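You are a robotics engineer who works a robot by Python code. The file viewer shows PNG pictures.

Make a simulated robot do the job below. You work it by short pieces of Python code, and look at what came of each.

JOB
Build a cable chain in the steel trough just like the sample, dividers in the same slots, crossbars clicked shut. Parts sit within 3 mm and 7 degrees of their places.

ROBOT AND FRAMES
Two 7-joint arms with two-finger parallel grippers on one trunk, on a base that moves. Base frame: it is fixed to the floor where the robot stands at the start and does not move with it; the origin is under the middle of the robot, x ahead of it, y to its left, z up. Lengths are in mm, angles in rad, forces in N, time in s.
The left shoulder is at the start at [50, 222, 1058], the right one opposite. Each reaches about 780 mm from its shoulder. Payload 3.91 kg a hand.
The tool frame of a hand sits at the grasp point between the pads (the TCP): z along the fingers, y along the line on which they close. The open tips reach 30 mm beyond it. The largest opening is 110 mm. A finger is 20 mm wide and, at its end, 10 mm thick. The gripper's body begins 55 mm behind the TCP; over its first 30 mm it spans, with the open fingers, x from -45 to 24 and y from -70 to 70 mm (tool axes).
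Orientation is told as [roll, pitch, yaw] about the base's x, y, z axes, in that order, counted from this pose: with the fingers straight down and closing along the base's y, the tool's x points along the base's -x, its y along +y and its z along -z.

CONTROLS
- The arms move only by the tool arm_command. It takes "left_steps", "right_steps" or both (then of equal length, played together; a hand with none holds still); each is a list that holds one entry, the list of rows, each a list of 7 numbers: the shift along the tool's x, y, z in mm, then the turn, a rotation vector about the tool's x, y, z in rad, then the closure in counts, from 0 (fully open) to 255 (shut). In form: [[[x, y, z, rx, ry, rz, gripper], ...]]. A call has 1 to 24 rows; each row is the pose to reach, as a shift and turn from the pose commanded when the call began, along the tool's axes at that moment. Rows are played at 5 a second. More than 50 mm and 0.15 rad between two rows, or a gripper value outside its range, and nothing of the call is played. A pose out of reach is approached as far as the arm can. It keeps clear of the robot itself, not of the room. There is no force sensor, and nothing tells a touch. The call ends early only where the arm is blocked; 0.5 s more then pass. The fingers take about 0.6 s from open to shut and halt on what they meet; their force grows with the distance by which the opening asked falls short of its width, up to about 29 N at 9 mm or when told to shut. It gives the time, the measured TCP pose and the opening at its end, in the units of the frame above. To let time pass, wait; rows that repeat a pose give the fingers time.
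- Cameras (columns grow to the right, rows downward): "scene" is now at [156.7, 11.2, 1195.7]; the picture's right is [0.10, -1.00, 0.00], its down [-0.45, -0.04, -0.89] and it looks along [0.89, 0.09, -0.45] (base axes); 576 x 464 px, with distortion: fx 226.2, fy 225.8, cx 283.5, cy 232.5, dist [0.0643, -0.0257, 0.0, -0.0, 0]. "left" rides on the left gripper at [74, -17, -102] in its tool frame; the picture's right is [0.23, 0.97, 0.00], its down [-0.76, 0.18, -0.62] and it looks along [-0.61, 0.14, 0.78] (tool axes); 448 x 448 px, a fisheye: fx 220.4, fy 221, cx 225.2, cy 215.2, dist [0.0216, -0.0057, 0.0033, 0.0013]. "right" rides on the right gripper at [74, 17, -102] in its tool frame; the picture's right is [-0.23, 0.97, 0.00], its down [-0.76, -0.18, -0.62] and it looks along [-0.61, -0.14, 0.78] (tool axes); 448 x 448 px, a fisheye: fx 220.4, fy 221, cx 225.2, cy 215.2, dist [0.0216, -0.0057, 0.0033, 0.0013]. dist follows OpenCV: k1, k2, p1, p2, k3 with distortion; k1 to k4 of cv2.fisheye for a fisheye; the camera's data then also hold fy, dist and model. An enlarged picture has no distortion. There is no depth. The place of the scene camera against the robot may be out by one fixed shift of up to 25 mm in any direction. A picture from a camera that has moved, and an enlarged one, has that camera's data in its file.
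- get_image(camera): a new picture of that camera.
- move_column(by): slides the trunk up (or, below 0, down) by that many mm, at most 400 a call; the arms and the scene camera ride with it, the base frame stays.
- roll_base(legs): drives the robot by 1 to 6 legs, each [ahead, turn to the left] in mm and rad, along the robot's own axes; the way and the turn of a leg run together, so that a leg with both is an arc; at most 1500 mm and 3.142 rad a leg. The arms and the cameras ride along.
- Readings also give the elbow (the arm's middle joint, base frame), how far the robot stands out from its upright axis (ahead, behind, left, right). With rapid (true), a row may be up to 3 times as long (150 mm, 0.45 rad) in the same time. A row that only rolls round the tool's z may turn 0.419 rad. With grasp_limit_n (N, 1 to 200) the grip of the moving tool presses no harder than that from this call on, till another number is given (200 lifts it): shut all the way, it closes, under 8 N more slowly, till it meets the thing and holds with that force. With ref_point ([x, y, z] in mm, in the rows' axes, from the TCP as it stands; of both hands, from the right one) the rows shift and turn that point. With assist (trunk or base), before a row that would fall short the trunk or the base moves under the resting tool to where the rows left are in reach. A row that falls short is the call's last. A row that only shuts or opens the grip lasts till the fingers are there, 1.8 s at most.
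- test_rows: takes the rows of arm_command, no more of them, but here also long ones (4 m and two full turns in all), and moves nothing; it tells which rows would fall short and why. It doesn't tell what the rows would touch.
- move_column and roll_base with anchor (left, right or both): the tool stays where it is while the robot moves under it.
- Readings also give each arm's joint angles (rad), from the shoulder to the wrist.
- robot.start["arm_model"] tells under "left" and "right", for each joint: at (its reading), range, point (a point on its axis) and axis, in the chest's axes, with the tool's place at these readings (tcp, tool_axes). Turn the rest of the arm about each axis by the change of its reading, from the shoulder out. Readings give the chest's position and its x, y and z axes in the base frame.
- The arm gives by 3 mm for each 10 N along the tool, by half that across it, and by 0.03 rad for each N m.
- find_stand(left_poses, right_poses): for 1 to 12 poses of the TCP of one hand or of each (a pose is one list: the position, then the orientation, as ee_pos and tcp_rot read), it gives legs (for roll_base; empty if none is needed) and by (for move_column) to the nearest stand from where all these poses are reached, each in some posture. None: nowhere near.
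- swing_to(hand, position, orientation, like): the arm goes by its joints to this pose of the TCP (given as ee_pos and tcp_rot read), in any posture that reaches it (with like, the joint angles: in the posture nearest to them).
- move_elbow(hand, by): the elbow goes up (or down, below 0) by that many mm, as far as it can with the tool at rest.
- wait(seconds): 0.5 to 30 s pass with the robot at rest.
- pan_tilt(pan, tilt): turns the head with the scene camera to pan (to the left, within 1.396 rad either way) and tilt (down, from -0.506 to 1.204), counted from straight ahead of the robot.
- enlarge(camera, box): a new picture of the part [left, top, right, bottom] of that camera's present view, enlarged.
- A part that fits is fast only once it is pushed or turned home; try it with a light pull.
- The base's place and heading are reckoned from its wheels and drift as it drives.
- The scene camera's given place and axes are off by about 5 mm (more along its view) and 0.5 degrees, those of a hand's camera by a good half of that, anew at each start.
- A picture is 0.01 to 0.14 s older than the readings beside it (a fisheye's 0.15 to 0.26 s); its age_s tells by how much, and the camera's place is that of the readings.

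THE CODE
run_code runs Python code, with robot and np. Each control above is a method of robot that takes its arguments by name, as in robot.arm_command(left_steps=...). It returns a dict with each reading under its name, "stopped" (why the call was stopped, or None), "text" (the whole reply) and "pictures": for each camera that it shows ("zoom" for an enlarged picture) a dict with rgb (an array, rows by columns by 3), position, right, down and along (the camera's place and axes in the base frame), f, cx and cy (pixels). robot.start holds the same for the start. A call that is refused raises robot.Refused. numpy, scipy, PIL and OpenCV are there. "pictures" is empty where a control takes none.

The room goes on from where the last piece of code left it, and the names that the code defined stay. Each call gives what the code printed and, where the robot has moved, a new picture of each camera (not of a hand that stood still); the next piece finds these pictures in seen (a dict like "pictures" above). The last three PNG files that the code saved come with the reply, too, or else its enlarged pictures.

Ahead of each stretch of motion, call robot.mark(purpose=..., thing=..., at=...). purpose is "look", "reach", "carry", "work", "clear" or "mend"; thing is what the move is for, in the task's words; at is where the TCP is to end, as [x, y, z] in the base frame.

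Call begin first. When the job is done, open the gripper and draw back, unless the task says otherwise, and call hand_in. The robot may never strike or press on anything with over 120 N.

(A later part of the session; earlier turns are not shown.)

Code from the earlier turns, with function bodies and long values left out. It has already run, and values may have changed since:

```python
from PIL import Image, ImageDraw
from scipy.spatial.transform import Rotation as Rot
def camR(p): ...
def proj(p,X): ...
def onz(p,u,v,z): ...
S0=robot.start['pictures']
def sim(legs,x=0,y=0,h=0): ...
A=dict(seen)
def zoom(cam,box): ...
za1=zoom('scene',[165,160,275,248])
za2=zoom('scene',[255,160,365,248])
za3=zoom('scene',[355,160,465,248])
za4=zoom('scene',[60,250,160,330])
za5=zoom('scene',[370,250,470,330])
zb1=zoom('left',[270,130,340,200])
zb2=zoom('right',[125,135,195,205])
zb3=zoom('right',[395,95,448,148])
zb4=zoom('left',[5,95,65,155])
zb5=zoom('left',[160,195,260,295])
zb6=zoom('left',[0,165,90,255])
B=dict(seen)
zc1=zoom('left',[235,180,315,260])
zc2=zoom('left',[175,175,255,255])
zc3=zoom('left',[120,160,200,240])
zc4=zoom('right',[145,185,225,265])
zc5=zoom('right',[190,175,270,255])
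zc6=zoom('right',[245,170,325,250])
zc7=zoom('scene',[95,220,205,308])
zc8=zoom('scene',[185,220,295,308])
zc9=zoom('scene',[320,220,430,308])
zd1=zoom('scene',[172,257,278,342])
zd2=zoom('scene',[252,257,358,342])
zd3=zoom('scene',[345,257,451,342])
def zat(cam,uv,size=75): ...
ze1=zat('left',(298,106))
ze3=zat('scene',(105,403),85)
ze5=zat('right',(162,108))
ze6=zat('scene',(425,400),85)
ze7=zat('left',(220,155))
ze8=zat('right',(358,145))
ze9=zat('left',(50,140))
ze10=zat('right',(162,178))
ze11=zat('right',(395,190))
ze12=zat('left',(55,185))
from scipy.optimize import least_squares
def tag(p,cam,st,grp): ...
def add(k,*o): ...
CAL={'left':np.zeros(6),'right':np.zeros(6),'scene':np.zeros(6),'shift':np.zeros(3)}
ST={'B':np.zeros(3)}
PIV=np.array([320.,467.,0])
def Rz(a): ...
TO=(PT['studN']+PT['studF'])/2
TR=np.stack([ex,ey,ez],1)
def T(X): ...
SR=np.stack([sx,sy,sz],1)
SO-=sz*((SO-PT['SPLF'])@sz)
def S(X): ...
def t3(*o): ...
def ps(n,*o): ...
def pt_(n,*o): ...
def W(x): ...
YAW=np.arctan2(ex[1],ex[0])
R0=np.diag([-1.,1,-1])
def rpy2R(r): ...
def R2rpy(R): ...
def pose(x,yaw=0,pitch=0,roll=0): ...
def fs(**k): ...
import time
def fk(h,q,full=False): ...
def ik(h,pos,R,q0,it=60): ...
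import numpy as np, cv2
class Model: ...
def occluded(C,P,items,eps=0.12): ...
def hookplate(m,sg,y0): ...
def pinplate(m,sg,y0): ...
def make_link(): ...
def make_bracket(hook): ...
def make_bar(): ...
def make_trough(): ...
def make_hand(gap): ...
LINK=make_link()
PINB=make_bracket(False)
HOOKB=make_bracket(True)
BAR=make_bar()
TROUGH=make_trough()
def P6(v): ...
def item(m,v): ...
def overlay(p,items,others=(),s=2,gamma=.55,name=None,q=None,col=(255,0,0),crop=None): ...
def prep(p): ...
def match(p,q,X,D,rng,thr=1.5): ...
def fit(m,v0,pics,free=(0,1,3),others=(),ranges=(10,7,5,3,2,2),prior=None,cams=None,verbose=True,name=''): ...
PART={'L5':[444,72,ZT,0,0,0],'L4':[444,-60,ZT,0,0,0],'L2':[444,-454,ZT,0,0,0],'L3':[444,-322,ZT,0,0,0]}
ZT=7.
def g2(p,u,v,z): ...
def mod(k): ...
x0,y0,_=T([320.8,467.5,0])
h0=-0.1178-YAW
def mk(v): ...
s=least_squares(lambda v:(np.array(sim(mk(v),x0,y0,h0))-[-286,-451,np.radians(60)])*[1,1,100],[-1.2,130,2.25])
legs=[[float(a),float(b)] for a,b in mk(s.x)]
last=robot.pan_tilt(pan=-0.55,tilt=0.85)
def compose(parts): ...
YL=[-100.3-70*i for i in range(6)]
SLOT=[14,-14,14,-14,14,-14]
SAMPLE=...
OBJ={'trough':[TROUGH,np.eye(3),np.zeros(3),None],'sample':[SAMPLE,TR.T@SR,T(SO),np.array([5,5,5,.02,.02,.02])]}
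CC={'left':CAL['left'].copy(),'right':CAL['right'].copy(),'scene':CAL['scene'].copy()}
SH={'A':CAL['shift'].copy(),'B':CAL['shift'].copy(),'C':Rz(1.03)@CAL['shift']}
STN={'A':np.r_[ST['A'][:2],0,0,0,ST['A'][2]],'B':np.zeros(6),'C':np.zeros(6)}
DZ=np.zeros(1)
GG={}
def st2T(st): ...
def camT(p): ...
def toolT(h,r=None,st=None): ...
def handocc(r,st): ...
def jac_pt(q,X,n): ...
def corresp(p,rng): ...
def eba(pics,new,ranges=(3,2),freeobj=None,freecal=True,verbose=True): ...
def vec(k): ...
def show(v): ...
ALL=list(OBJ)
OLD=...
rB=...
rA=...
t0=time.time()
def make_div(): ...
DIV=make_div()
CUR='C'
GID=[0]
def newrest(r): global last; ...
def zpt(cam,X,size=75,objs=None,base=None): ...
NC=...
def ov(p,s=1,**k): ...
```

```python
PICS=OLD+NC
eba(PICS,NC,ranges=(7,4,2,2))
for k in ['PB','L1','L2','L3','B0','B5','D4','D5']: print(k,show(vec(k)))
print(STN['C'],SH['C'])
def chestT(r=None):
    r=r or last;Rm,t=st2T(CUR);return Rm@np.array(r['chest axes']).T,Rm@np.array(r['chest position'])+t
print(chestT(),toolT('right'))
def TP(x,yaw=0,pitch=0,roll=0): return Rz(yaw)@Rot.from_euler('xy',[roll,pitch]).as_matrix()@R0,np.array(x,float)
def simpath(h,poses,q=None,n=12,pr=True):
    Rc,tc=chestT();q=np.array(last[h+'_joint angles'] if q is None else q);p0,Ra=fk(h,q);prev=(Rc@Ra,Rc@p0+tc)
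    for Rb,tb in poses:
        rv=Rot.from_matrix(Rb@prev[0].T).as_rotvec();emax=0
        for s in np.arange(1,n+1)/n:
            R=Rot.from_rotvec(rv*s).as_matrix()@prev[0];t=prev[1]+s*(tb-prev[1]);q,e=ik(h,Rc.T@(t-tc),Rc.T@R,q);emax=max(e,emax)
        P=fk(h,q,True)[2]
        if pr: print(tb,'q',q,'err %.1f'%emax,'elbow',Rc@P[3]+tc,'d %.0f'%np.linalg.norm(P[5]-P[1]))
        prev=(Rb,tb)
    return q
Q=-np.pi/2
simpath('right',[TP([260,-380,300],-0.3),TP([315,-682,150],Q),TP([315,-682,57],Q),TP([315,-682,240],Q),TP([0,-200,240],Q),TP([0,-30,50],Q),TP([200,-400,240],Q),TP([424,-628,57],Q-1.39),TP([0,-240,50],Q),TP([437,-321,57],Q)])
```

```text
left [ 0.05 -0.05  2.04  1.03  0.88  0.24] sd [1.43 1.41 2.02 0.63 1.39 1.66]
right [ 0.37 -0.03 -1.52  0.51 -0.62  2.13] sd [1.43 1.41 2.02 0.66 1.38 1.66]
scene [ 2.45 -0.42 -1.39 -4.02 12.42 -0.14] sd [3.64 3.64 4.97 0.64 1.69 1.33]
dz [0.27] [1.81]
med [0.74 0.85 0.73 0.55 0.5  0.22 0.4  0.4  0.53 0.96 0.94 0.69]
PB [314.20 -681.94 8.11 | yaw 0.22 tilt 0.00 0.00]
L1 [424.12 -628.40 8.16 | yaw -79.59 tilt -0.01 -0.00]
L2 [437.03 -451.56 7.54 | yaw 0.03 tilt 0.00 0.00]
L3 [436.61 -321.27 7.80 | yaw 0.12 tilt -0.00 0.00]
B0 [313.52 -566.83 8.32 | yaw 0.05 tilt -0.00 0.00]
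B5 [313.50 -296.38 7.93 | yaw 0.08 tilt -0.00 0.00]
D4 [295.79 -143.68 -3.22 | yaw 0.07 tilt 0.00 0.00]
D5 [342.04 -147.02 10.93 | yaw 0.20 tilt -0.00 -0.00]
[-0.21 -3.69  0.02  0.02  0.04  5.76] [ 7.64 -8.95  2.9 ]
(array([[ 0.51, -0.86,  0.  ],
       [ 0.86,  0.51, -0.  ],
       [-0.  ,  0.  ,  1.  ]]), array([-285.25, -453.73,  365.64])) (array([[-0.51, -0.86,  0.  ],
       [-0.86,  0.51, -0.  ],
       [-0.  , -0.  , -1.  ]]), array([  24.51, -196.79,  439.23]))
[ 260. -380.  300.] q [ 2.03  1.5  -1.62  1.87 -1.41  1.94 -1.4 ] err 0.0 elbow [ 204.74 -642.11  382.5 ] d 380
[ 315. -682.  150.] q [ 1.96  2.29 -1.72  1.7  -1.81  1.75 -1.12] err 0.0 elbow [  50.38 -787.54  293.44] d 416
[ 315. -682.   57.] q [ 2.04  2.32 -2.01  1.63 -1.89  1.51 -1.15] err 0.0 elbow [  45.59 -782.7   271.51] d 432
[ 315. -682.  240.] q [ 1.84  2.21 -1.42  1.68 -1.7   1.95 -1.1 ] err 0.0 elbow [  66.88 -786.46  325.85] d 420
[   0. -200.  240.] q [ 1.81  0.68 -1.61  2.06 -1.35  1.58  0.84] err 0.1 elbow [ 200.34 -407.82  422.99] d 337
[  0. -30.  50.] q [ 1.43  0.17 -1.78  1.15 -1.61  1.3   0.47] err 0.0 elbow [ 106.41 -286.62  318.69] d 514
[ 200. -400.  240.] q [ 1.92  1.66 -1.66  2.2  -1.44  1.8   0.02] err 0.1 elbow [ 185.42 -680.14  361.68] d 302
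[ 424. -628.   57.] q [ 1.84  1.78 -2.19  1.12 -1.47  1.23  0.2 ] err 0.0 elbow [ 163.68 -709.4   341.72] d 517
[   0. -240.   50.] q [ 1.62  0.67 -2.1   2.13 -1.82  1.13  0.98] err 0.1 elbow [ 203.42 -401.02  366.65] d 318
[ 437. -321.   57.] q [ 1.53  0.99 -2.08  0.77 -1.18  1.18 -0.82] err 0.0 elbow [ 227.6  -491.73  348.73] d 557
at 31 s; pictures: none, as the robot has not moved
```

```python
CMD={};GRIP={'left':0,'right':0}
def cnt(gap): return float(np.clip(255*(1-gap/110.),0,255))
def sync(h): CMD[h]=toolT(h)
def ypr(R):
    r=Rot.from_matrix(R@R0).as_euler('xyz');return np.array([r[2],r[1],r[0]])
def plan(h,wps,step=46,blend=60,ease=(.45,.8),endease=(.6,.25)):
    # wps: (xyz,(yaw,pitch,roll) or yaw,grip counts or None)
    R,t=CMD[h];a=ypr(R);V=[np.r_[t,a*333,GRIP[h]*1e-3]]
    for w in wps:
        o=np.zeros(3);oo=np.atleast_1d(w[1]);o[:len(oo)]=oo
        o[0]+=2*np.pi*np.round((V[-1][3]/333-o[0])/(2*np.pi))
        V.append(np.r_[w[0],o*333,V[-1][6] if len(w)<3 or w[2] is None else w[2]*1e-3])
    V=np.array(V);nrm=lambda d:np.maximum(np.linalg.norm(d[...,:3],axis=-1),np.linalg.norm(d[...,3:6],axis=-1))
    pts=[V[0]]
    for i in range(1,len(V)-1):
        la,lb=nrm(V[i]-V[i-1]),nrm(V[i+1]-V[i]);bl=blend[i-1] if np.ndim(blend) else blend
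        A=V[i]+(V[i-1]-V[i])*min(bl/la,.5 if i>1 else .9);Bq=V[i]+(V[i+1]-V[i])*min(bl/lb,.5 if i<len(V)-2 else .9)
        for s in np.linspace(0,1,21): pts.append((1-s)**2*A+2*s*(1-s)*V[i]+s*s*Bq)
    pts.append(V[-1]);pts=np.array(pts);L=np.r_[0,np.cumsum(nrm(np.diff(pts,axis=0))+1e-9)]
    n=1
    while True:
        w=np.ones(n)
        if n>=4: w[:len(ease)]=ease;w[-len(endease):]=endease
        elif n>1: w[-1]=.5
        if L[-1]/w.sum()<=step: break
        n+=1
    s=np.cumsum(w)/w.sum()*L[-1];X=np.stack([np.interp(s,L,pts[:,j]) for j in range(7)],1)
    return [TP(x[:3],*(x[3:6]/333))+(x[6]*1e3,) for x in X]
def rows_of(h,poses):
    R,t=CMD[h];return [[float(v) for v in np.r_[R.T@(p-t),Rot.from_matrix(R.T@Rr).as_rotvec(),np.clip(g,0,255)]] for Rr,p,g in poses]
def play(h,poses,pr=True,**kw):
    nc=int(np.ceil(len(poses)/24));per=int(np.ceil(len(poses)/nc))
    for i in range(0,len(poses),per):
        ch=poses[i:i+per];r=robot.arm_command(**{h+'_steps':[rows_of(h,ch)]},**kw)
        CMD[h]=ch[-1][:2];GRIP[h]=ch[-1][2];newrest(r)
        if r['stopped']: print('STOPPED',r['stopped']);print(r['text']);break
    if pr: status(h)
    return r
def status(h):
    R,t=toolT(h);Rc,tc=CMD[h];Rm,tt=st2T(CUR)
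    print('t=%.1f'%last['time'],h,'at',t,'ypr',np.degrees(ypr(R)),'err',t-tc,np.degrees(Rot.from_matrix(R@Rc.T).as_rotvec()),'gap',last[h+'_finger_gap'],'q',np.array(last[h+'_joint angles']),'elb',(Rm@last[h+'_elbow']+tt).round(),'chest z %.0f'%chestT()[1][2])
def test(h,poses):
    k=max(1,int(np.ceil(len(poses)/24)));ps=poses[::-1][::k][::-1]
    r=robot.test_rows(**{h+'_steps':[rows_of(h,ps)]});print(len(poses),'rows;',r['text'])
def Wb(x):
    Rm,t=st2T(CUR);return [float(v) for v in Rm.T@(np.array(x,float)-t)]
sync('right');v=vec('PB')
ps=plan('right',[([250,-400,300],-0.35,cnt(100)),([v[0],v[1],220],Q+v[3],cnt(93)),([v[0],v[1],110],Q+v[3])],blend=[200,70])
print([p[1].round() for p in ps]);test('right',ps)
```

```text
[array([  34., -206.,  433.]), array([  52., -222.,  422.]), array([  74., -241.,  409.]), array([  96., -261.,  395.]), array([ 118., -281.,  382.]), array([ 140., -301.,  368.]), array([ 162., -321.,  355.]), array([ 182., -342.,  341.]), array([ 201., -364.,  329.]), array([ 218., -388.,  317.]), array([ 233., -412.,  305.]), array([ 247., -439.,  294.]), array([ 259., -466.,  284.]), array([ 269., -495.,  274.]), array([ 278., -525.,  265.]), array([ 286., -556.,  256.]), array([ 293., -588.,  247.]), array([ 300., -619.,  238.]), array([ 307., -650.,  226.]), array([ 313., -676.,  193.]), array([ 314., -682.,  148.]), array([ 314., -682.,  121.]), array([ 314., -682.,  110.])]
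23 rows; every row is in reach
at 31 s; pictures: scene
```

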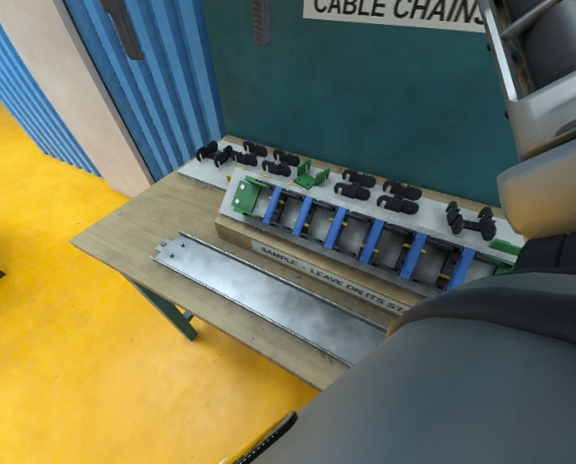

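```python
robot.mark(purpose='reach',thing='the end bracket with pins',at=Wb([v[0],v[1],57]))
play('right',ps)
```

```text
t=36.1 right at [ 314.25 -681.67  107.11] ypr [-89.84   0.    -0.  ] err [ 0.05  0.27 -2.89] [ 0.    0.   -0.06] gap 93.0 q [ 1.56  2.24 -1.78  1.69 -1.59  1.35 -1.09] elb [  55. -794.  365.] chest z 365
at 36 s; pictures: scene, right
```

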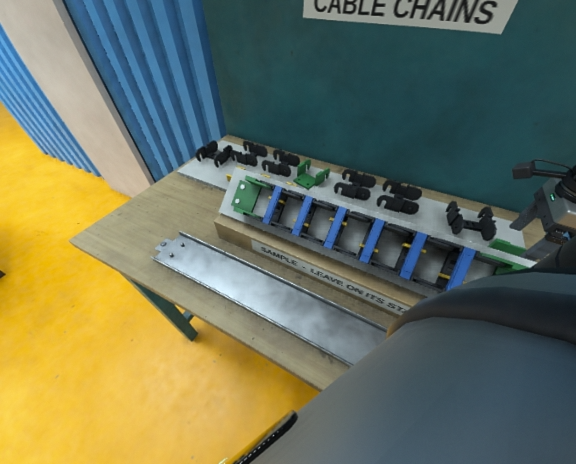

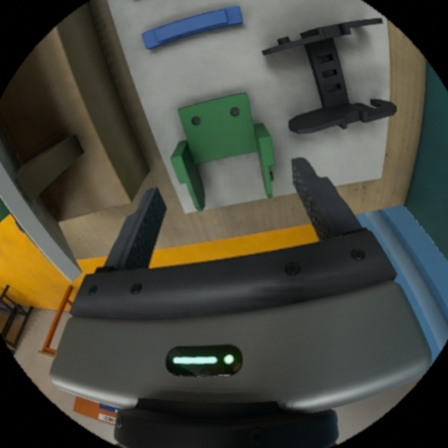

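```python
def zbox(cam,X,objs=None,margin=6,minsize=60,hide=()):
    b=tag(dict(seen[cam]),cam,CUR,'-');uv=proj(camT(b),np.array(X,float));lo=uv.min(0)-margin;hi=uv.max(0)+margin
    W_,H_=(576,464) if cam=='scene' else (448,448)
    c=(lo+hi)/2;sz=max((hi-lo)[0],(hi-lo)[1]*W_/H_,minsize);w,hh=sz,sz*H_/W_
    l=np.clip(c[0]-w/2,0,W_-w);t=np.clip(c[1]-hh/2,0,H_-hh)
    p=tag(zoom(cam,[l,t,l+w,t+hh]),cam,CUR,'%s%d'%(cam[0],GID[0]));p['objs']=list(objs or OBJ);p['occ']=handocc(last,CUR);p['hide']=list(hide);return p
def ptsof(k):
    m,R,t,_=OBJ[k];return m.samples()[0][::7]@R.T+t
def full(cam,objs=None):
    p=tag(dict(seen[cam]),cam,CUR,'%s%d'%(cam[0],GID[0]));p['objs']=list(objs or OBJ);p['occ']=handocc(last,CUR);return p
N=[zbox('right',ptsof('PB'),['PB','L1','B0']),zbox('right',ptsof('L1'),['PB','L1','B0']),full('right',['PB','L1','B0','B1'])]
a=np.hstack([ov(p) for p in N[:2]])
PICS+=N;eba(PICS,N,ranges=(10,6,3,2,2))
for k in ['PB','L1','B0']: print(k,show(vec(k)))
Image.fromarray(np.hstack([ov(p,2) for p in N[:2]])).save('a.png')
print(GG[N[0]['grp']])
```

```text
left [ 0.12 -0.14  1.97  1.69  2.1   0.61] sd [0.54 1.17 1.51 0.62 1.28 1.52]
right [ 0.42 -0.07 -1.74  1.47  0.24  2.44] sd [0.31 1.09 1.42 0.63 1.26 1.53]
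scene [ 2.44 -0.38 -1.46 -5.   11.57  0.17] sd [3.63 3.64 4.95 0.62 1.55 1.23]
dz [0.56] [1.71]
med [0.52 0.34 0.38]
PB [314.91 -682.42 6.92 | yaw 0.19 tilt -0.00 -0.00]
L1 [424.93 -628.78 6.86 | yaw -79.56 tilt -0.01 -0.00]
B0 [314.16 -567.14 7.19 | yaw 0.13 tilt -0.00 0.00]
[ 0.    0.56 -0.7  -0.08  0.29  0.27]
at 36 s; pictures: a.png
```

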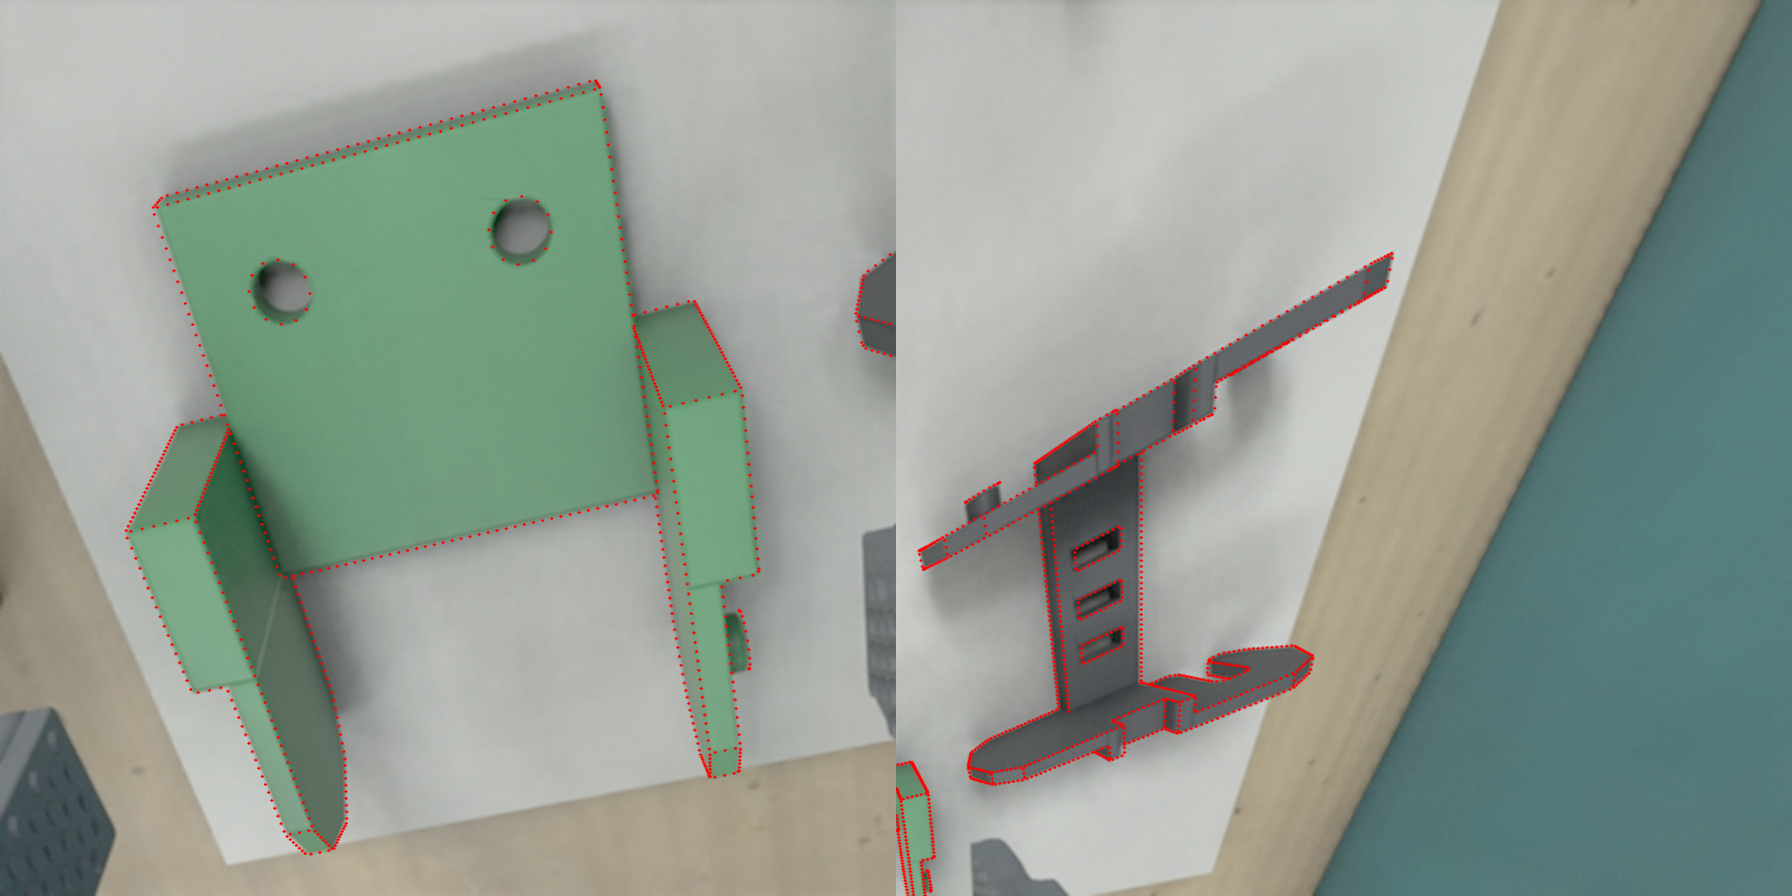

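```python
def goto(h,x,o,g=None,step=30,pr=True,resync=True,**kw):
    if resync: sync(h)
    return play(h,plan(h,[(x,o,g)],step=step),pr=pr,**kw)
def grip(h,g,pr=True,**kw):
    R,t=CMD[h];return play(h,[(R,t,g)],pr=pr,**kw)
GZ=48.
v=vec('PB');sync('right')
ps=plan('right',[([v[0],v[1],7+GZ],Q+v[3])],step=22)
ps.append(ps[-1][:2]+(255,))
play('right',ps)
```

```text
t=37.9 right at [ 313.69 -682.63   59.35] ypr [-89.83  -0.     0.01] err [-1.21 -0.21  4.35] [-0.   -0.01 -0.02] gap 83.2 q [ 1.59  2.2  -1.96  1.64 -1.61  1.2  -1.09] elb [  68. -790.  352.] chest z 363
at 38 s; pictures: scene, right
```

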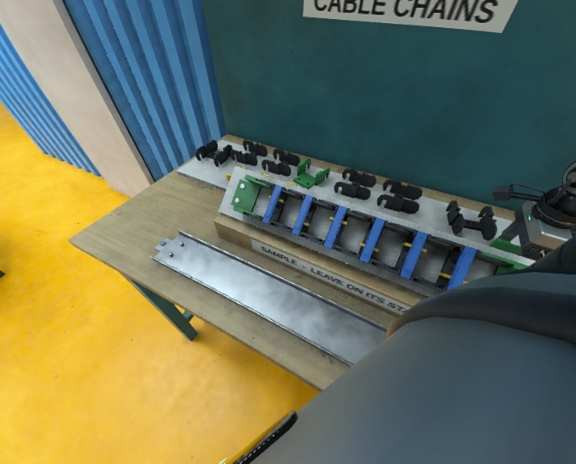

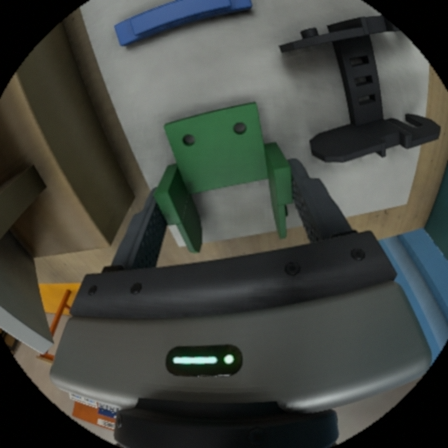

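```python
r=robot.get_image(camera='right');print(r['text'])
def mount(p,r,h):
    Rt=rpy2R(r[h+'_tcp_rot']);return Rt.T@camR(p),Rt.T@(p['position']-np.array(r[h+'_ee_pos']))
np.set_printoptions(precision=4)
for h in ('left','right'):
    print(mount(S0[h],robot.start,h));print(mount(A[h],rA,h)[1],mount(B[h],rB,h)[1])
print(mount(seen['right'],last,'right'));print(mount(r['pictures']['right'],last,'right')[1]);print(N[0]['position'],N[1]['position'],N[2]['position'])
np.set_printoptions(precision=2)
```

```text
taken
(array([[ 0.228 , -0.7615, -0.6067],
       [ 0.9737,  0.1789,  0.1412],
       [ 0.001 , -0.6229,  0.7822]]), array([  72.8796,  -18.8715, -101.4919]))
[  74.4856  -17.3253 -101.9745] [  72.2539  -17.4657 -101.9723]
(array([[-0.2281, -0.7613, -0.6069],
       [ 0.9737, -0.1786, -0.1417],
       [-0.0005, -0.6233,  0.782 ]]), array([  72.186 ,   16.5721, -102.5279]))
[  73.0995   15.9896 -104.2892] [  74.1087   13.9138 -102.9881]
(array([[-0.2264, -0.7623, -0.6063],
       [ 0.9741, -0.1782, -0.1396],
       [-0.0017, -0.6222,  0.7829]]), array([  72.3089,   18.0685, -100.6   ]))
[  72.3089   18.0685 -100.6   ]
[ 968.7   70.9 1079.8] [ 968.7   70.9 1079.8] [ 968.7   70.9 1079.8]
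at 38 s; pictures: none, as the robot has not moved
```

```python
import inspect
GS=[1.0,1.0,1.0,1.3,1.3,1.3]
def eba(pics,new,ranges=(3,2),freeobj=None,freecal=True,verbose=True,freest=True):
    idx={};n=0
    def blk(k,m):
        nonlocal n;idx[k]=slice(n,n+m);n+=m
    if freecal:
        for c in CC: blk(('c',c),6)
        blk('dz',1)
    if freest:
        for s in {p['st'] for p in pics}: blk(('s',s),6);blk(('h',s),3)
    for g in {p['grp'] for p in pics}: blk(('g',g),6);GG.setdefault(g,np.zeros(6))
    O0={}
    for k in {k for p in pics for k in p['objs']}:
        if OBJ[k][3] is not None and (freeobj is None or k in freeobj): blk(('o',k),6);O0[k]=(OBJ[k][1].copy(),OBJ[k][2].copy())
    for rng in ranges:
        for p in new: corresp(p,rng)
        for it in range(3):
            H=np.zeros((n,n));g=np.zeros(n)
            for p in pics:
                q=camT(p);Rc=camR(q);Rm,_=st2T(p['st']);rr=[]
                for k,P,uv,nn,w in p['C']:
                    _,R,t,_=OBJ[k];X=P@R.T+t;Jp,u0=jac_pt(q,X,nn);r=((u0-uv)*nn).sum(1);rr.append(r)
                    sc=max(.7,rng/4) if any(p is x for x in new) else .7
                    ww=w**2/(1+(r/sc)**2)/.6**2*min(1,25/len(r))
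                    Jc=-np.c_[Jp@Rc,np.cross(X-q['position'],Jp)@Rc*1e-3]
                    B=[(('c',p['cam']),Jc),(('g',p['grp']),Jc),('dz',-Jp[:,2:]),(('s',p['st']),-np.c_[Jp,np.cross(X-T(PIV)*[1,1,0],Jp)*1e-3]),(('o',k),np.c_[Jp,np.cross(X-t,Jp)])]
                    if p['cam']=='scene': B.append((('h',p['st']),-Jp@Rm))
                    B=[(idx[a],b) for a,b in B if a in idx];ii=np.concatenate([np.arange(a.start,a.stop) for a,b in B]);J=np.hstack([b for a,b in B])
                    H[np.ix_(ii,ii)]+=J.T@(J*ww[:,None]);g[ii]+=J.T@(ww*r)
                p['med']=np.median(np.abs(np.concatenate(rr))) if rr else np.nan
            def pri(k,val,sig):
                s=idx[k];d=np.arange(s.start,s.stop);H[d,d]+=1/np.array(sig,float)**2;g[d]+=val/np.array(sig,float)**2
            for k in idx:
                if k=='dz': pri(k,DZ,[10])
                elif k[0]=='c': pri(k,CC[k[1]],[4,4,6,7,7,7] if k[1]=='scene' else [2,2,3,4,4,4])
                elif k[0]=='s': pri(k,STN[k[1]],[30,30,.1,.15,.15,40])
                elif k[0]=='h': pri(k,SH[k[1]],[15,15,15])
                elif k[0]=='g': pri(k,GG[k[1]],GS)
                elif k[0]=='o':
                    o=OBJ[k[1]];R0_,t0_=O0[k[1]];pri(k,np.r_[o[2]-t0_,Rot.from_matrix(o[1]@R0_.T).as_rotvec()],o[3])
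            d=-np.linalg.solve(H,g)
            for k,s in idx.items():
                if k=='dz': DZ[:]+=d[s]
                elif k[0]=='c': CC[k[1]]+=d[s]
                elif k[0]=='s': STN[k[1]]+=d[s]
                elif k[0]=='h': SH[k[1]]+=d[s]
                elif k[0]=='g': GG[k[1]]+=d[s]
                else:
                    o=OBJ[k[1]];o[2]=o[2]+d[s][:3];o[1]=Rot.from_rotvec(d[s][3:]).as_matrix()@o[1]
    global SD
    sd=np.sqrt(np.diag(np.linalg.inv(H)));SD={k:sd[s] for k,s in idx.items()}
    if verbose:
        if freecal:
            for c in ('left','right'): print(c,CC[c],'sd',sd[idx['c',c]])
            print('dz',DZ,sd[idx['dz']])
        print('med',np.round([p['med'] for p in new],2),'grp',[GG[g] for g in {p['grp'] for p in new}])
def orth(M):
    U,_,Vt=np.linalg.svd(M);return U@Vt
MR={'right':orth(np.array([[-.2272,-.7617,-.6067],[.9738,-.1778,-.1415],[0,-.6229,.7823]])),'left':orth(np.array([[.2272,-.7617,-.6067],[.9738,.1778,.1415],[0,-.6229,.7823]]))}
MP={'right':np.array([73.5,17.1,-102]),'left':np.array([73.5,-17.1,-102])}
def vtool(p):
    h=p['cam'];q=camT(p);Rc=camR(q)@Rot.from_rotvec(-CC[h][3:]*1e-3).as_matrix();pos=q['position']-Rc@CC[h][:3]
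    R=Rc@MR[h].T;return R,pos-R@MP[h]
for k in PART:
    OBJ[k][2][2]=7.;OBJ[k][3]=np.array([5,5,.05,1e-4,1e-4,.05]);OBJ[k][1]=Rz(vec(k)[3])
OBJ['D4'][2][:2]=[290,-146];OBJ['D5'][2][:2]=[345,-146]
for p in PICS: p['C']=[c for c in p['C'] if c[0][0]!='D']
FREE6=np.array([4,4,4,.04,.04,.05])
OBJ['PBh']=[PINB,OBJ['PB'][1].copy(),OBJ['PB'][2].copy(),FREE6]
N=[zbox('right',ptsof('PBh'),['PBh','L1']),zbox('right',ptsof('L1'),['PBh','L1','B0']),full('right',['PBh','L1','B0'])]
PICS+=N;eba(PICS,N,ranges=(10,6,3,2,2))
for k in ['PB','PBh','L1','B0']: print(k,show(vec(k)))
R,t=vtool(N[0]);print('tool',t,np.degrees(ypr(R)),'prev',vtool(PICS[-4])[1])
print('in hand',R.T@(OBJ['PBh'][2]-t))
print({k:v.round(1) for k,v in GG.items()})
```

```text
left [ 0.19 -0.25  1.61  1.49  2.3   0.29] sd [0.88 1.27 1.64 0.82 1.48 1.75]
right [ 0.2  -0.2  -1.98  1.06  1.08  1.97] sd [0.59 1.16 1.52 0.83 1.47 1.74]
dz [0.31] [1.76]
med [0.42 0.46 0.4 ] grp [array([ 0.  , -0.34,  0.45, -0.29,  0.92, -1.16])]
PB [314.82 -682.38 7.00 | yaw 0.20 tilt -0.00 -0.00]
PBh [314.88 -682.56 6.75 | yaw 0.05 tilt 0.07 -0.15]
L1 [424.89 -628.74 6.98 | yaw -79.54 tilt -0.00 -0.00]
B0 [314.32 -567.11 7.02 | yaw 0.13 tilt -0.00 -0.00]
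tool [ 314.96 -684.15   56.95] [-89.71   0.02   0.1 ] prev [ 316.02 -684.2   112.06]
in hand [ 1.58 -0.16 50.19]
{'Br': array([ 0.7, -0.2,  0.4,  0.8, -0.8, -0.1]), 'As': array([ 0.1, -0. , -0. ,  0.8, -0.5,  0.1]), 'Bl': array([-0.5, -0.6,  0.1,  0. , -0.9, -1.2]), 'Al': array([-0. ,  0.6,  0.3,  1.9,  0.1, -0.2]), 'Bs': array([ 0.1, -0. , -0. ,  0.6,  0. ,  0.1]), 'Ar': array([-0.2, -0.7, -0.1,  1.4, -0.6, -0.1]), 's1': array([ 0. , -0. ,  0. , -1.6,  0.8, -0.2]), 'r1': array([-0.4,  0.3,  0.3, -2.2,  0.4,  0.9]), 'l1': array([ 0.6, -0.1, -0.2, -1.8,  1.1,  1.5]), 'r2': array([ 0. ,  0.9, -1.3,  0.4,  0.1,  0.6]), 'r3': array([ 0. , -0.3,  0.5, -0.3,  0.9, -1.2])}
at 38 s; pictures: 090_zoom.png, 091_zoom.png
```

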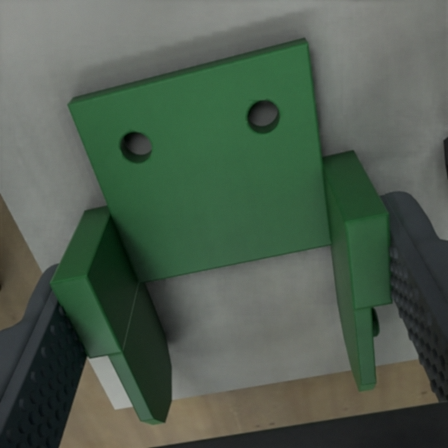

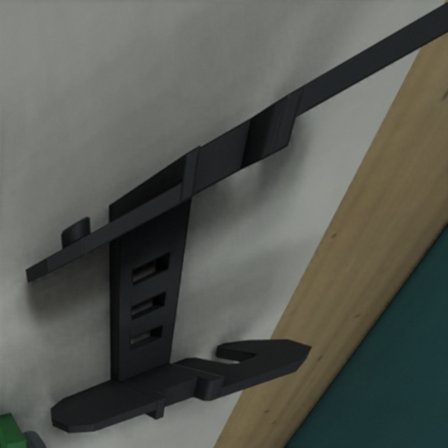

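```python
HELD={}
def sethold(h,k,p):
    R,t=vtool(p);HELD[h]=(k,R.T@OBJ[k][1],R.T@(OBJ[k][2]-t));CMD[h]=(R,t)
def toolfor(h,v):
    k,Rr,tr=HELD[h];Rp,tp=P6(v);R=Rp@Rr.T;return R,tp-R@tr
def wp(Rt,g=None): return (Rt[1],ypr(Rt[0]),g)
sethold('right','PBh',N[0])
R,t=CMD['right'];Rg,tg=toolfor('right',[0,-30.3,19,0,0,0])
ps=plan('right',[([t[0]+5,t[1]+5,255],ypr(R)),([210,-300,255],Q),([tg[0],tg[1]-10,240],Q),wp((Rg,tg))],blend=[55,200,60])
print([p[1].round() for p in ps])
robot.mark(purpose='carry',thing='the end bracket with pins',at=Wb(toolfor('right',[0,-30.3,0,0,0,0])[1]))
play('right',ps)
```

```text
[array([ 315., -684.,   77.]), array([ 316., -683.,  114.]), array([ 318., -682.,  159.]), array([ 319., -680.,  205.]), array([ 315., -662.,  245.]), array([ 303., -620.,  255.]), array([ 290., -577.,  255.]), array([ 278., -533.,  255.]), array([ 265., -489.,  255.]), array([ 251., -446.,  255.]), array([ 236., -403.,  255.]), array([ 219., -361.,  254.]), array([ 200., -320.,  253.]), array([ 178., -279.,  252.]), array([ 155., -240.,  251.]), array([ 129., -203.,  249.]), array([ 102., -167.,  247.]), array([  73., -131.,  245.]), array([ 44., -96., 243.]), array([ 17., -62., 234.]), array([  1., -41., 199.]), array([  0., -37., 153.]), array([  0., -34., 108.]), array([  0., -32.,  81.]), array([  0., -32.,  69.])]
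t=43.8 right at [ -0.5  -30.83  68.89] ypr [-89.85   0.     0.  ] err [-0.71  1.   -0.31] [ 0.05 -0.05 -0.09] gap 83.2 q [ 1.36  0.18 -1.6   1.17 -1.74  1.43  0.46] elb [ 112. -293.  306.] chest z 365
at 44 s; pictures: scene, right
```

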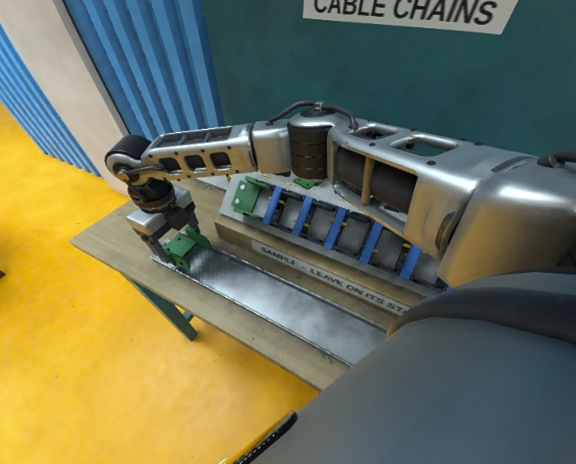

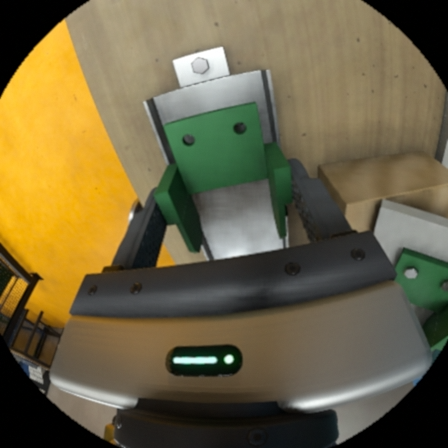

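```python
def predict(h):
    k,Rr,tr=HELD[h];R,t=CMD[h];OBJ[k][1]=R@Rr;OBJ[k][2]=t+R@tr
def seedcam(p):
    # put the group's correction so that the picture agrees with the commanded pose
    GG[p['grp']]=np.zeros(6)
def heldfrom(h,p):
    k,Rr,tr=HELD[h];R,t=vtool(p);OBJ[k][1]=R@Rr;OBJ[k][2]=t+R@tr
def mesh(k,p): pass
OBJ['PBk']=[PINB,np.eye(3),np.zeros(3),FREE6];HELD['right']=('PBk',)+HELD['right'][1:]
heldfrom('right',full('right'))
N=[zbox('right',ptsof('PBk'),['PBk','trough']),zbox('right',[[-48,62,0],[48,62,0],[-48,0,0],[48,0,0]],['PBk','trough']),zbox('right',ptsof('sample')[ptsof('sample')[:,1]>-150],['sample'],hide=['PBk']),full('right',['PBk','trough','sample'])]
Ns=[zbox('scene',ptsof('PBk'),['PBk','trough'])]
eba(N,N,ranges=(10,6,3,2,2),freeobj=['PBk'],freecal=False,freest=False)
print(show(vec('PBk')),SD['o','PBk'])
R,t=vtool(N[0]);print('tool',t,np.degrees(ypr(R)),'in hand',R.T@(OBJ['PBk'][2]-t))
im=overlay(N[1],[tuple(OBJ[k][:3]) for k in ('PBk','trough')],N[1]['occ'],s=2)
for x in (-18,18):
    for z,r_ in ((11,2.5),(9.5,4)):
        c=(proj(camT(N[1]),[[x+r_*np.cos(a),r_*np.sin(a),z] for a in np.linspace(0,6.28,24)])+.5)*2-.5
        for u in c: cv2.circle(im,tuple(int(round(a)) for a in u),1,(0,255,255),-1)
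b=cv2.resize(ov(Ns[0],2),(1112,896))
Image.fromarray(np.hstack([im,b])).save('a.png')
```

```text
med [0.36 0.14 1.09 0.65] grp [array([-0.14,  2.92, -4.3 , -1.31, -0.13,  1.6 ])]
[0.00 -28.43 24.72 | yaw -0.04 tilt -0.11 -0.24] [0.09 0.1  0.22 0.   0.   0.  ]
tool [ -0.01 -29.98  74.82] [-89.88  -0.07   0.13] in hand [ 1.61 -0.1  50.09]
at 44 s; pictures: none, as the robot has not moved
```

View /workdir/runs/start0/a.png

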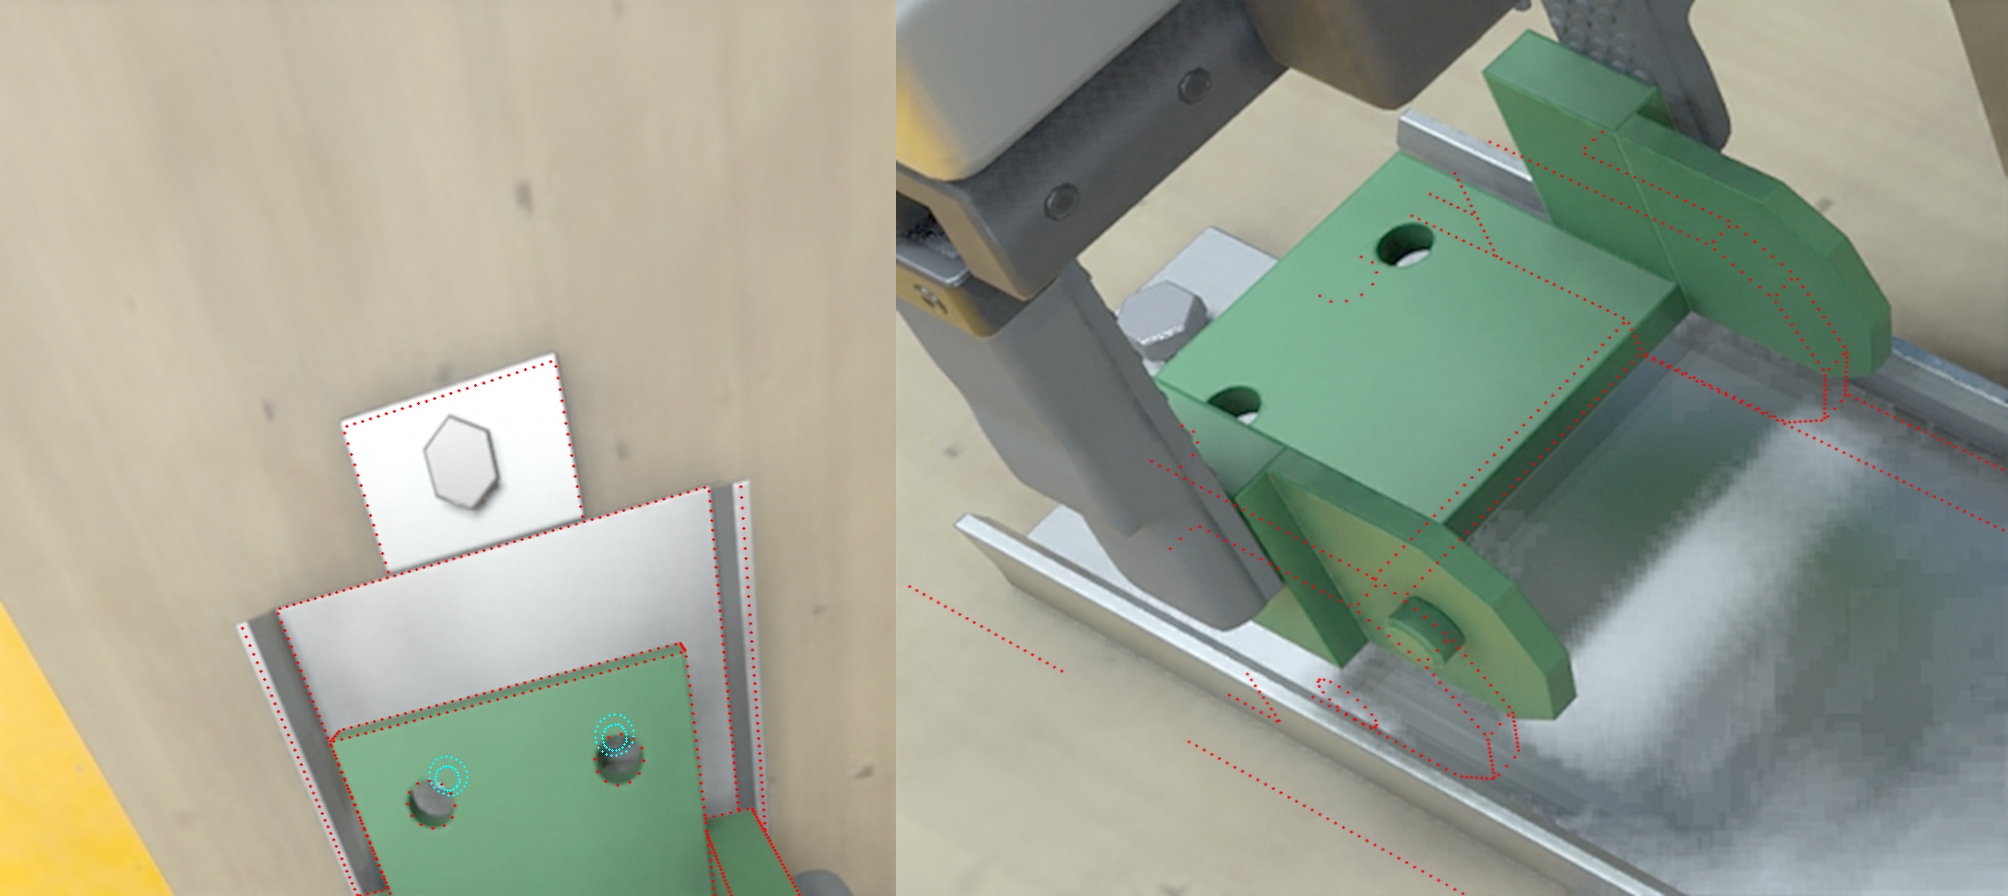

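```python
np.set_printoptions(precision=4)
for p in (NC[8],Ns[0]): print({a:p[a] for a in ('position','right','down','along','f','cx','cy','age_s')})
np.set_printoptions(precision=2)
print(SH,CC['scene'],last['chest position'],last['chest axes'],last['robot x, y, heading'],last['head pan, tilt'])
p=zpt('scene',[0,0,0]);p['objs']=['trough','sample','PBk'];p2=zpt('scene',[170,-150,130]);p2['objs']=['trough','sample','PBk']
Image.fromarray(np.hstack([ov(NC[8]),ov(p),ov(p2)])).save('a.png')
```

```text
{'position': array([ 489.8,  366. , 1328.5]), 'right': array([ 0.3607, -0.9327,  0.    ]), 'down': array([-0.7016, -0.2713, -0.6589]), 'along': array([ 0.6146,  0.2377, -0.7522]), 'f': 1343.8, 'cx': 919.8, 'cy': 92.0, 'age_s': 0.039}
{'position': array([ 489.8,  366.1, 1328.9]), 'right': array([ 0.3606, -0.9327,  0.0001]), 'down': array([-0.7017, -0.2713, -0.6588]), 'along': array([ 0.6145,  0.2376, -0.7523]), 'f': 1869.6, 'cx': 1114.1, 'cy': 70.2, 'age_s': 0.042}
{'A': array([ -6.26, -11.03,   3.06]), 'B': array([ -4.75, -11.17,   2.9 ]), 'C': array([ 7.23, -8.99,  2.7 ])} [ 2.45 -0.37 -1.53 -4.49 11.09  0.02] [374.4, 300.2, 1232.3] [[0.6079, 0.794, -0.0001], [-0.794, 0.6079, 0.0], [0.0001, 0.0001, 1.0]] [374.4, 299.6, 0.919] [-0.548, 0.852]
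at 44 s; pictures: a.png
```

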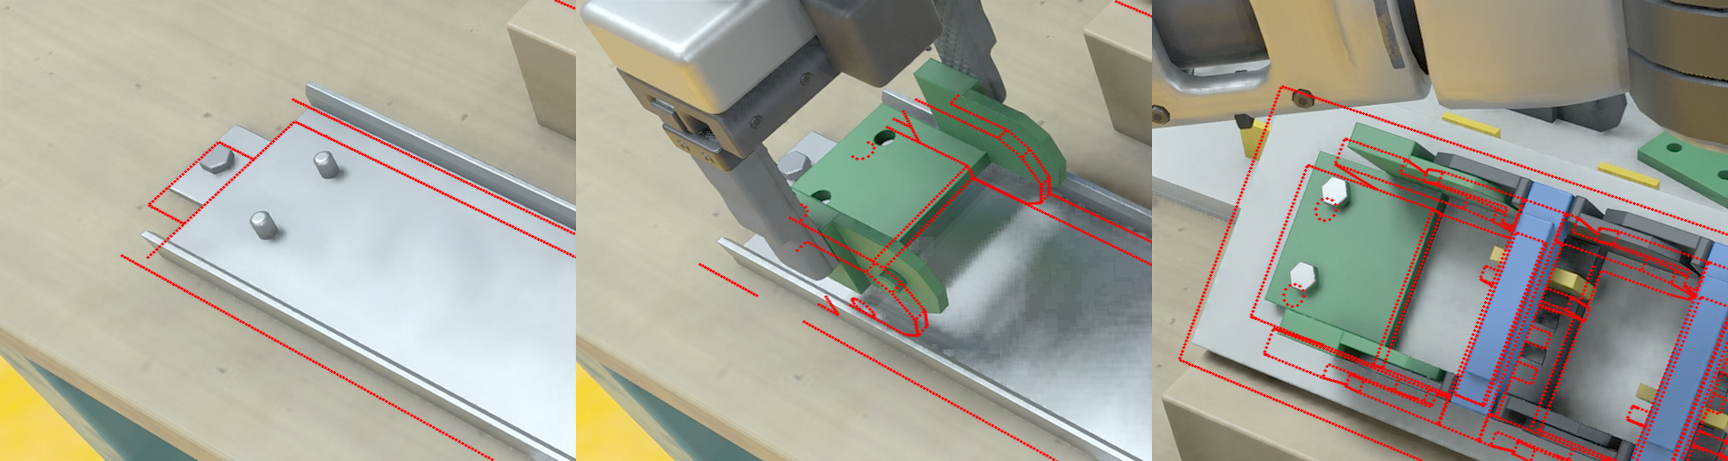

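```python
SH['C']=SH['B'].copy();GG['s1']=np.zeros(6)
sc=[q for q in NC if q['cam']=='scene']
for q in sc: q['objs']=['trough','sample','L1','L2','L3']
eba(PICS,sc,ranges=(10,6,3,2))
print(SH,CC['scene'])
eba(PICS,PICS,ranges=(2,))
print(SH,CC['scene'],STN['C'])
N2=N+Ns+[p,p2]
eba(N2,N2,ranges=(10,6,3,2,2),freeobj=['PBk'],freecal=False,freest=False)
print(show(vec('PBk')),SD['o','PBk'])
R,t=vtool(N[0]);print('tool',t,np.degrees(ypr(R)),'in hand',R.T@(OBJ['PBk'][2]-t))
Image.fromarray(np.hstack([ov(N[2])[:448],ov(p)[:448],ov(p2)[:448]])).save('a.png')
```

```text
left [ 0.4  -0.43  1.3   1.62  2.89 -0.42] sd [0.88 1.27 1.64 0.82 1.48 1.76]
right [ 0.27 -0.3  -2.18  1.18  1.57  1.32] sd [0.59 1.16 1.52 0.83 1.47 1.74]
dz [0.25] [1.76]
med [0.27 0.48 0.41 0.52] grp [array([ 0.04,  0.02, -0.03,  0.17,  0.19,  0.57])]
{'A': array([ -5.61, -11.23,   3.1 ]), 'B': array([ -3.95, -11.43,   3.08]), 'C': array([ -4.02, -10.45,   2.34])} [ 2.28  0.17 -2.47 -3.62 10.09 -0.06]
left [ 0.4  -0.41  1.22  1.43  2.96 -0.34] sd [0.88 1.27 1.64 0.82 1.48 1.76]
right [ 0.29 -0.36 -2.17  0.99  1.45  1.38] sd [0.58 1.16 1.52 0.83 1.47 1.74]
dz [0.26] [1.76]
med [0.57 0.54 0.62 0.17 0.36 0.22 0.57 0.34 0.35 0.67 0.49 0.4  0.42 0.53 0.43 0.42 0.45 0.39 0.39 0.43 0.46 0.46 0.54 0.82 0.5  0.79 0.46 0.54 0.52
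 0.4  0.45 0.5  0.44 0.61 0.64 0.67 0.49 0.49 0.41 0.4  0.35 0.27 0.48 0.41 0.51 0.47 0.3  0.37 0.43 0.46 0.4 ] grp [array([ 0.04,  0.89, -1.33,  0.43, -0.05,  0.67]), array([ 0.69, -0.21,  0.39,  0.67, -0.58, -0.03]), array([ 0.05, -0.  , -0.02,  0.15, -0.18, -0.32]), array([ 0.04,  0.02, -0.03,  0.16,  0.26,  0.58]), array([-0.53, -0.61,  0.2 , -0.05, -1.05, -1.28]), array([-0.02,  0.61,  0.35,  2.12, -0.08, -0.24]), array([ 0.05, -0.01, -0.02, -0.43,  0.27, -0.26]), array([-0.24, -0.67, -0.15,  1.45, -0.54, -0.16]), array([-0.44,  0.26,  0.42, -2.2 ,  0.58,  0.65]), array([ 0.65, -0.1 , -0.41, -1.92,  1.44,  1.48]), array([ 0.02, -0.36,  0.43, -0.24,  0.75, -0.99])]
{'A': array([ -5.64, -11.25,   3.04]), 'B': array([ -3.93, -11.41,   3.12]), 'C': array([ -4.11, -10.34,   2.33])} [ 2.27  0.18 -2.47 -3.52 10.14 -0.02] [ 1.01 -3.76  0.01  0.06 -0.02  4.69]
med [0.43 0.25 1.15 0.64 0.51 0.36 0.76] grp [array([-0.72,  3.13, -3.9 , -1.49,  0.25,  0.9 ]), array([ 0.87, -0.26, -0.62,  0.52, -1.98,  2.67])]
[-0.12 -28.63 23.50 | yaw -0.03 tilt 0.23 0.27] [0.06 0.09 0.15 0.   0.   0.  ]
tool [ -0.16 -30.21  74.61] [-89.88  -0.07   0.12] in hand [ 1.64 -0.07 51.11]
at 44 s; pictures: a.png
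```

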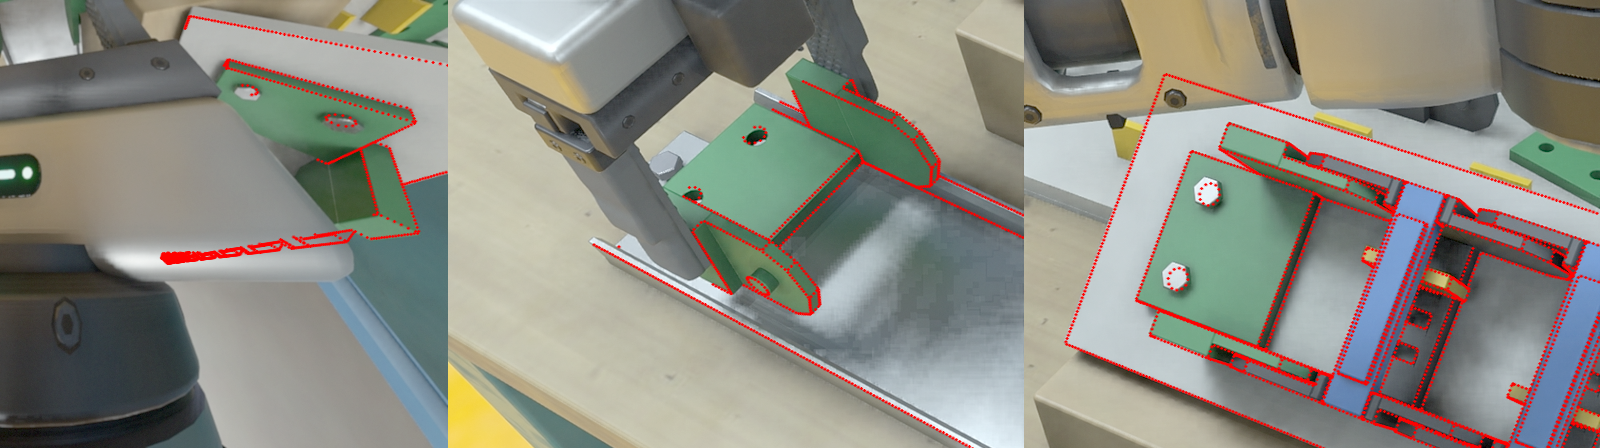

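```python
seen['left']=robot.get_image(camera='left')['pictures']['left']
pl=zpt('left',[0,-20,20],60);pl['objs']=['trough','PBk'];pl2=zpt('left',[170,-130,130]);pl2['objs']=['sample']
for grp_,ps_ in (('scene',[Ns[0],p,p2]),('left',[pl,pl2])):
    GG[ps_[0]['grp']]=np.zeros(6)
    keep=[q['objs'] for q in ps_]
    for q in ps_: q['objs']=['trough','sample'];q['hide']=['PBk']
    eba(ps_,ps_,ranges=(6,3,2),freeobj=[],freecal=False,freest=False)
    for q,k in zip(ps_,keep): q['objs']=k;q['hide']=[]
v=fit(PINB,[-.1,-28.6,22,0,0,0],[Ns[0],p],free=(1,2),name='scene')
v=fit(PINB,[-.1,-28.6,22,0,0,0],[pl],free=(1,2),name='left')
v=fit(PINB,[-.1,-28.6,22,0,0,0],[Ns[0],p,pl],free=(0,1,2,3),name='both')
OBJ['PBk'][1:3]=P6(v)
Image.fromarray(np.hstack([ov(pl,2),ov(Ns[0],2)[:896,100:996]])).save('a.png')
q=camT(N[1]);print(q['position'])
for n,uv,z in [('fN',(278,607),0),('fF',(711,486),0),('lipNo',(236,625),11.5),('lipNi',(248,621),11.5),('lipFo',(749,481),11.5),('lipFi',(733,484),11.5),('tN',(341,421),-2),('tF',(555,353),-2)]:
    print(n,onz(q,(uv[0]+.5)/2-.5,(uv[1]+.5)/2-.5,z))
```

```text
med [0.19 0.14 0.52] grp [array([ 0.23,  0.02, -0.17,  0.71,  0.06,  0.5 ])]
med [0.14 0.76] grp [array([ 0.65,  0.19,  0.01, -0.55,  0.58,  0.14])]
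scene fit [ -0.1  -30.06  23.32] [0. 0. 0.] n 853 med 0.53
left fit [ -0.1  -28.84  24.92] [0. 0. 0.] n 200 med 0.63
both fit [  0.9  -28.22  20.97] [-0.06  0.    0.  ] n 1031 med 0.44
[ 17.23  44.99 178.02]
fN [-42.4   36.16   0.  ]
fF [43.45 35.83  0.  ]
lipNo [-47.54  35.83  11.5 ]
lipNi [-45.04  35.92  11.5 ]
lipFo [48.16 35.63 11.5 ]
lipFi [45.46 35.84 11.5 ]
tN [-19.37  59.74  -2.  ]
tF [19.75 59.76 -2.  ]
at 44 s; pictures: a.png
```

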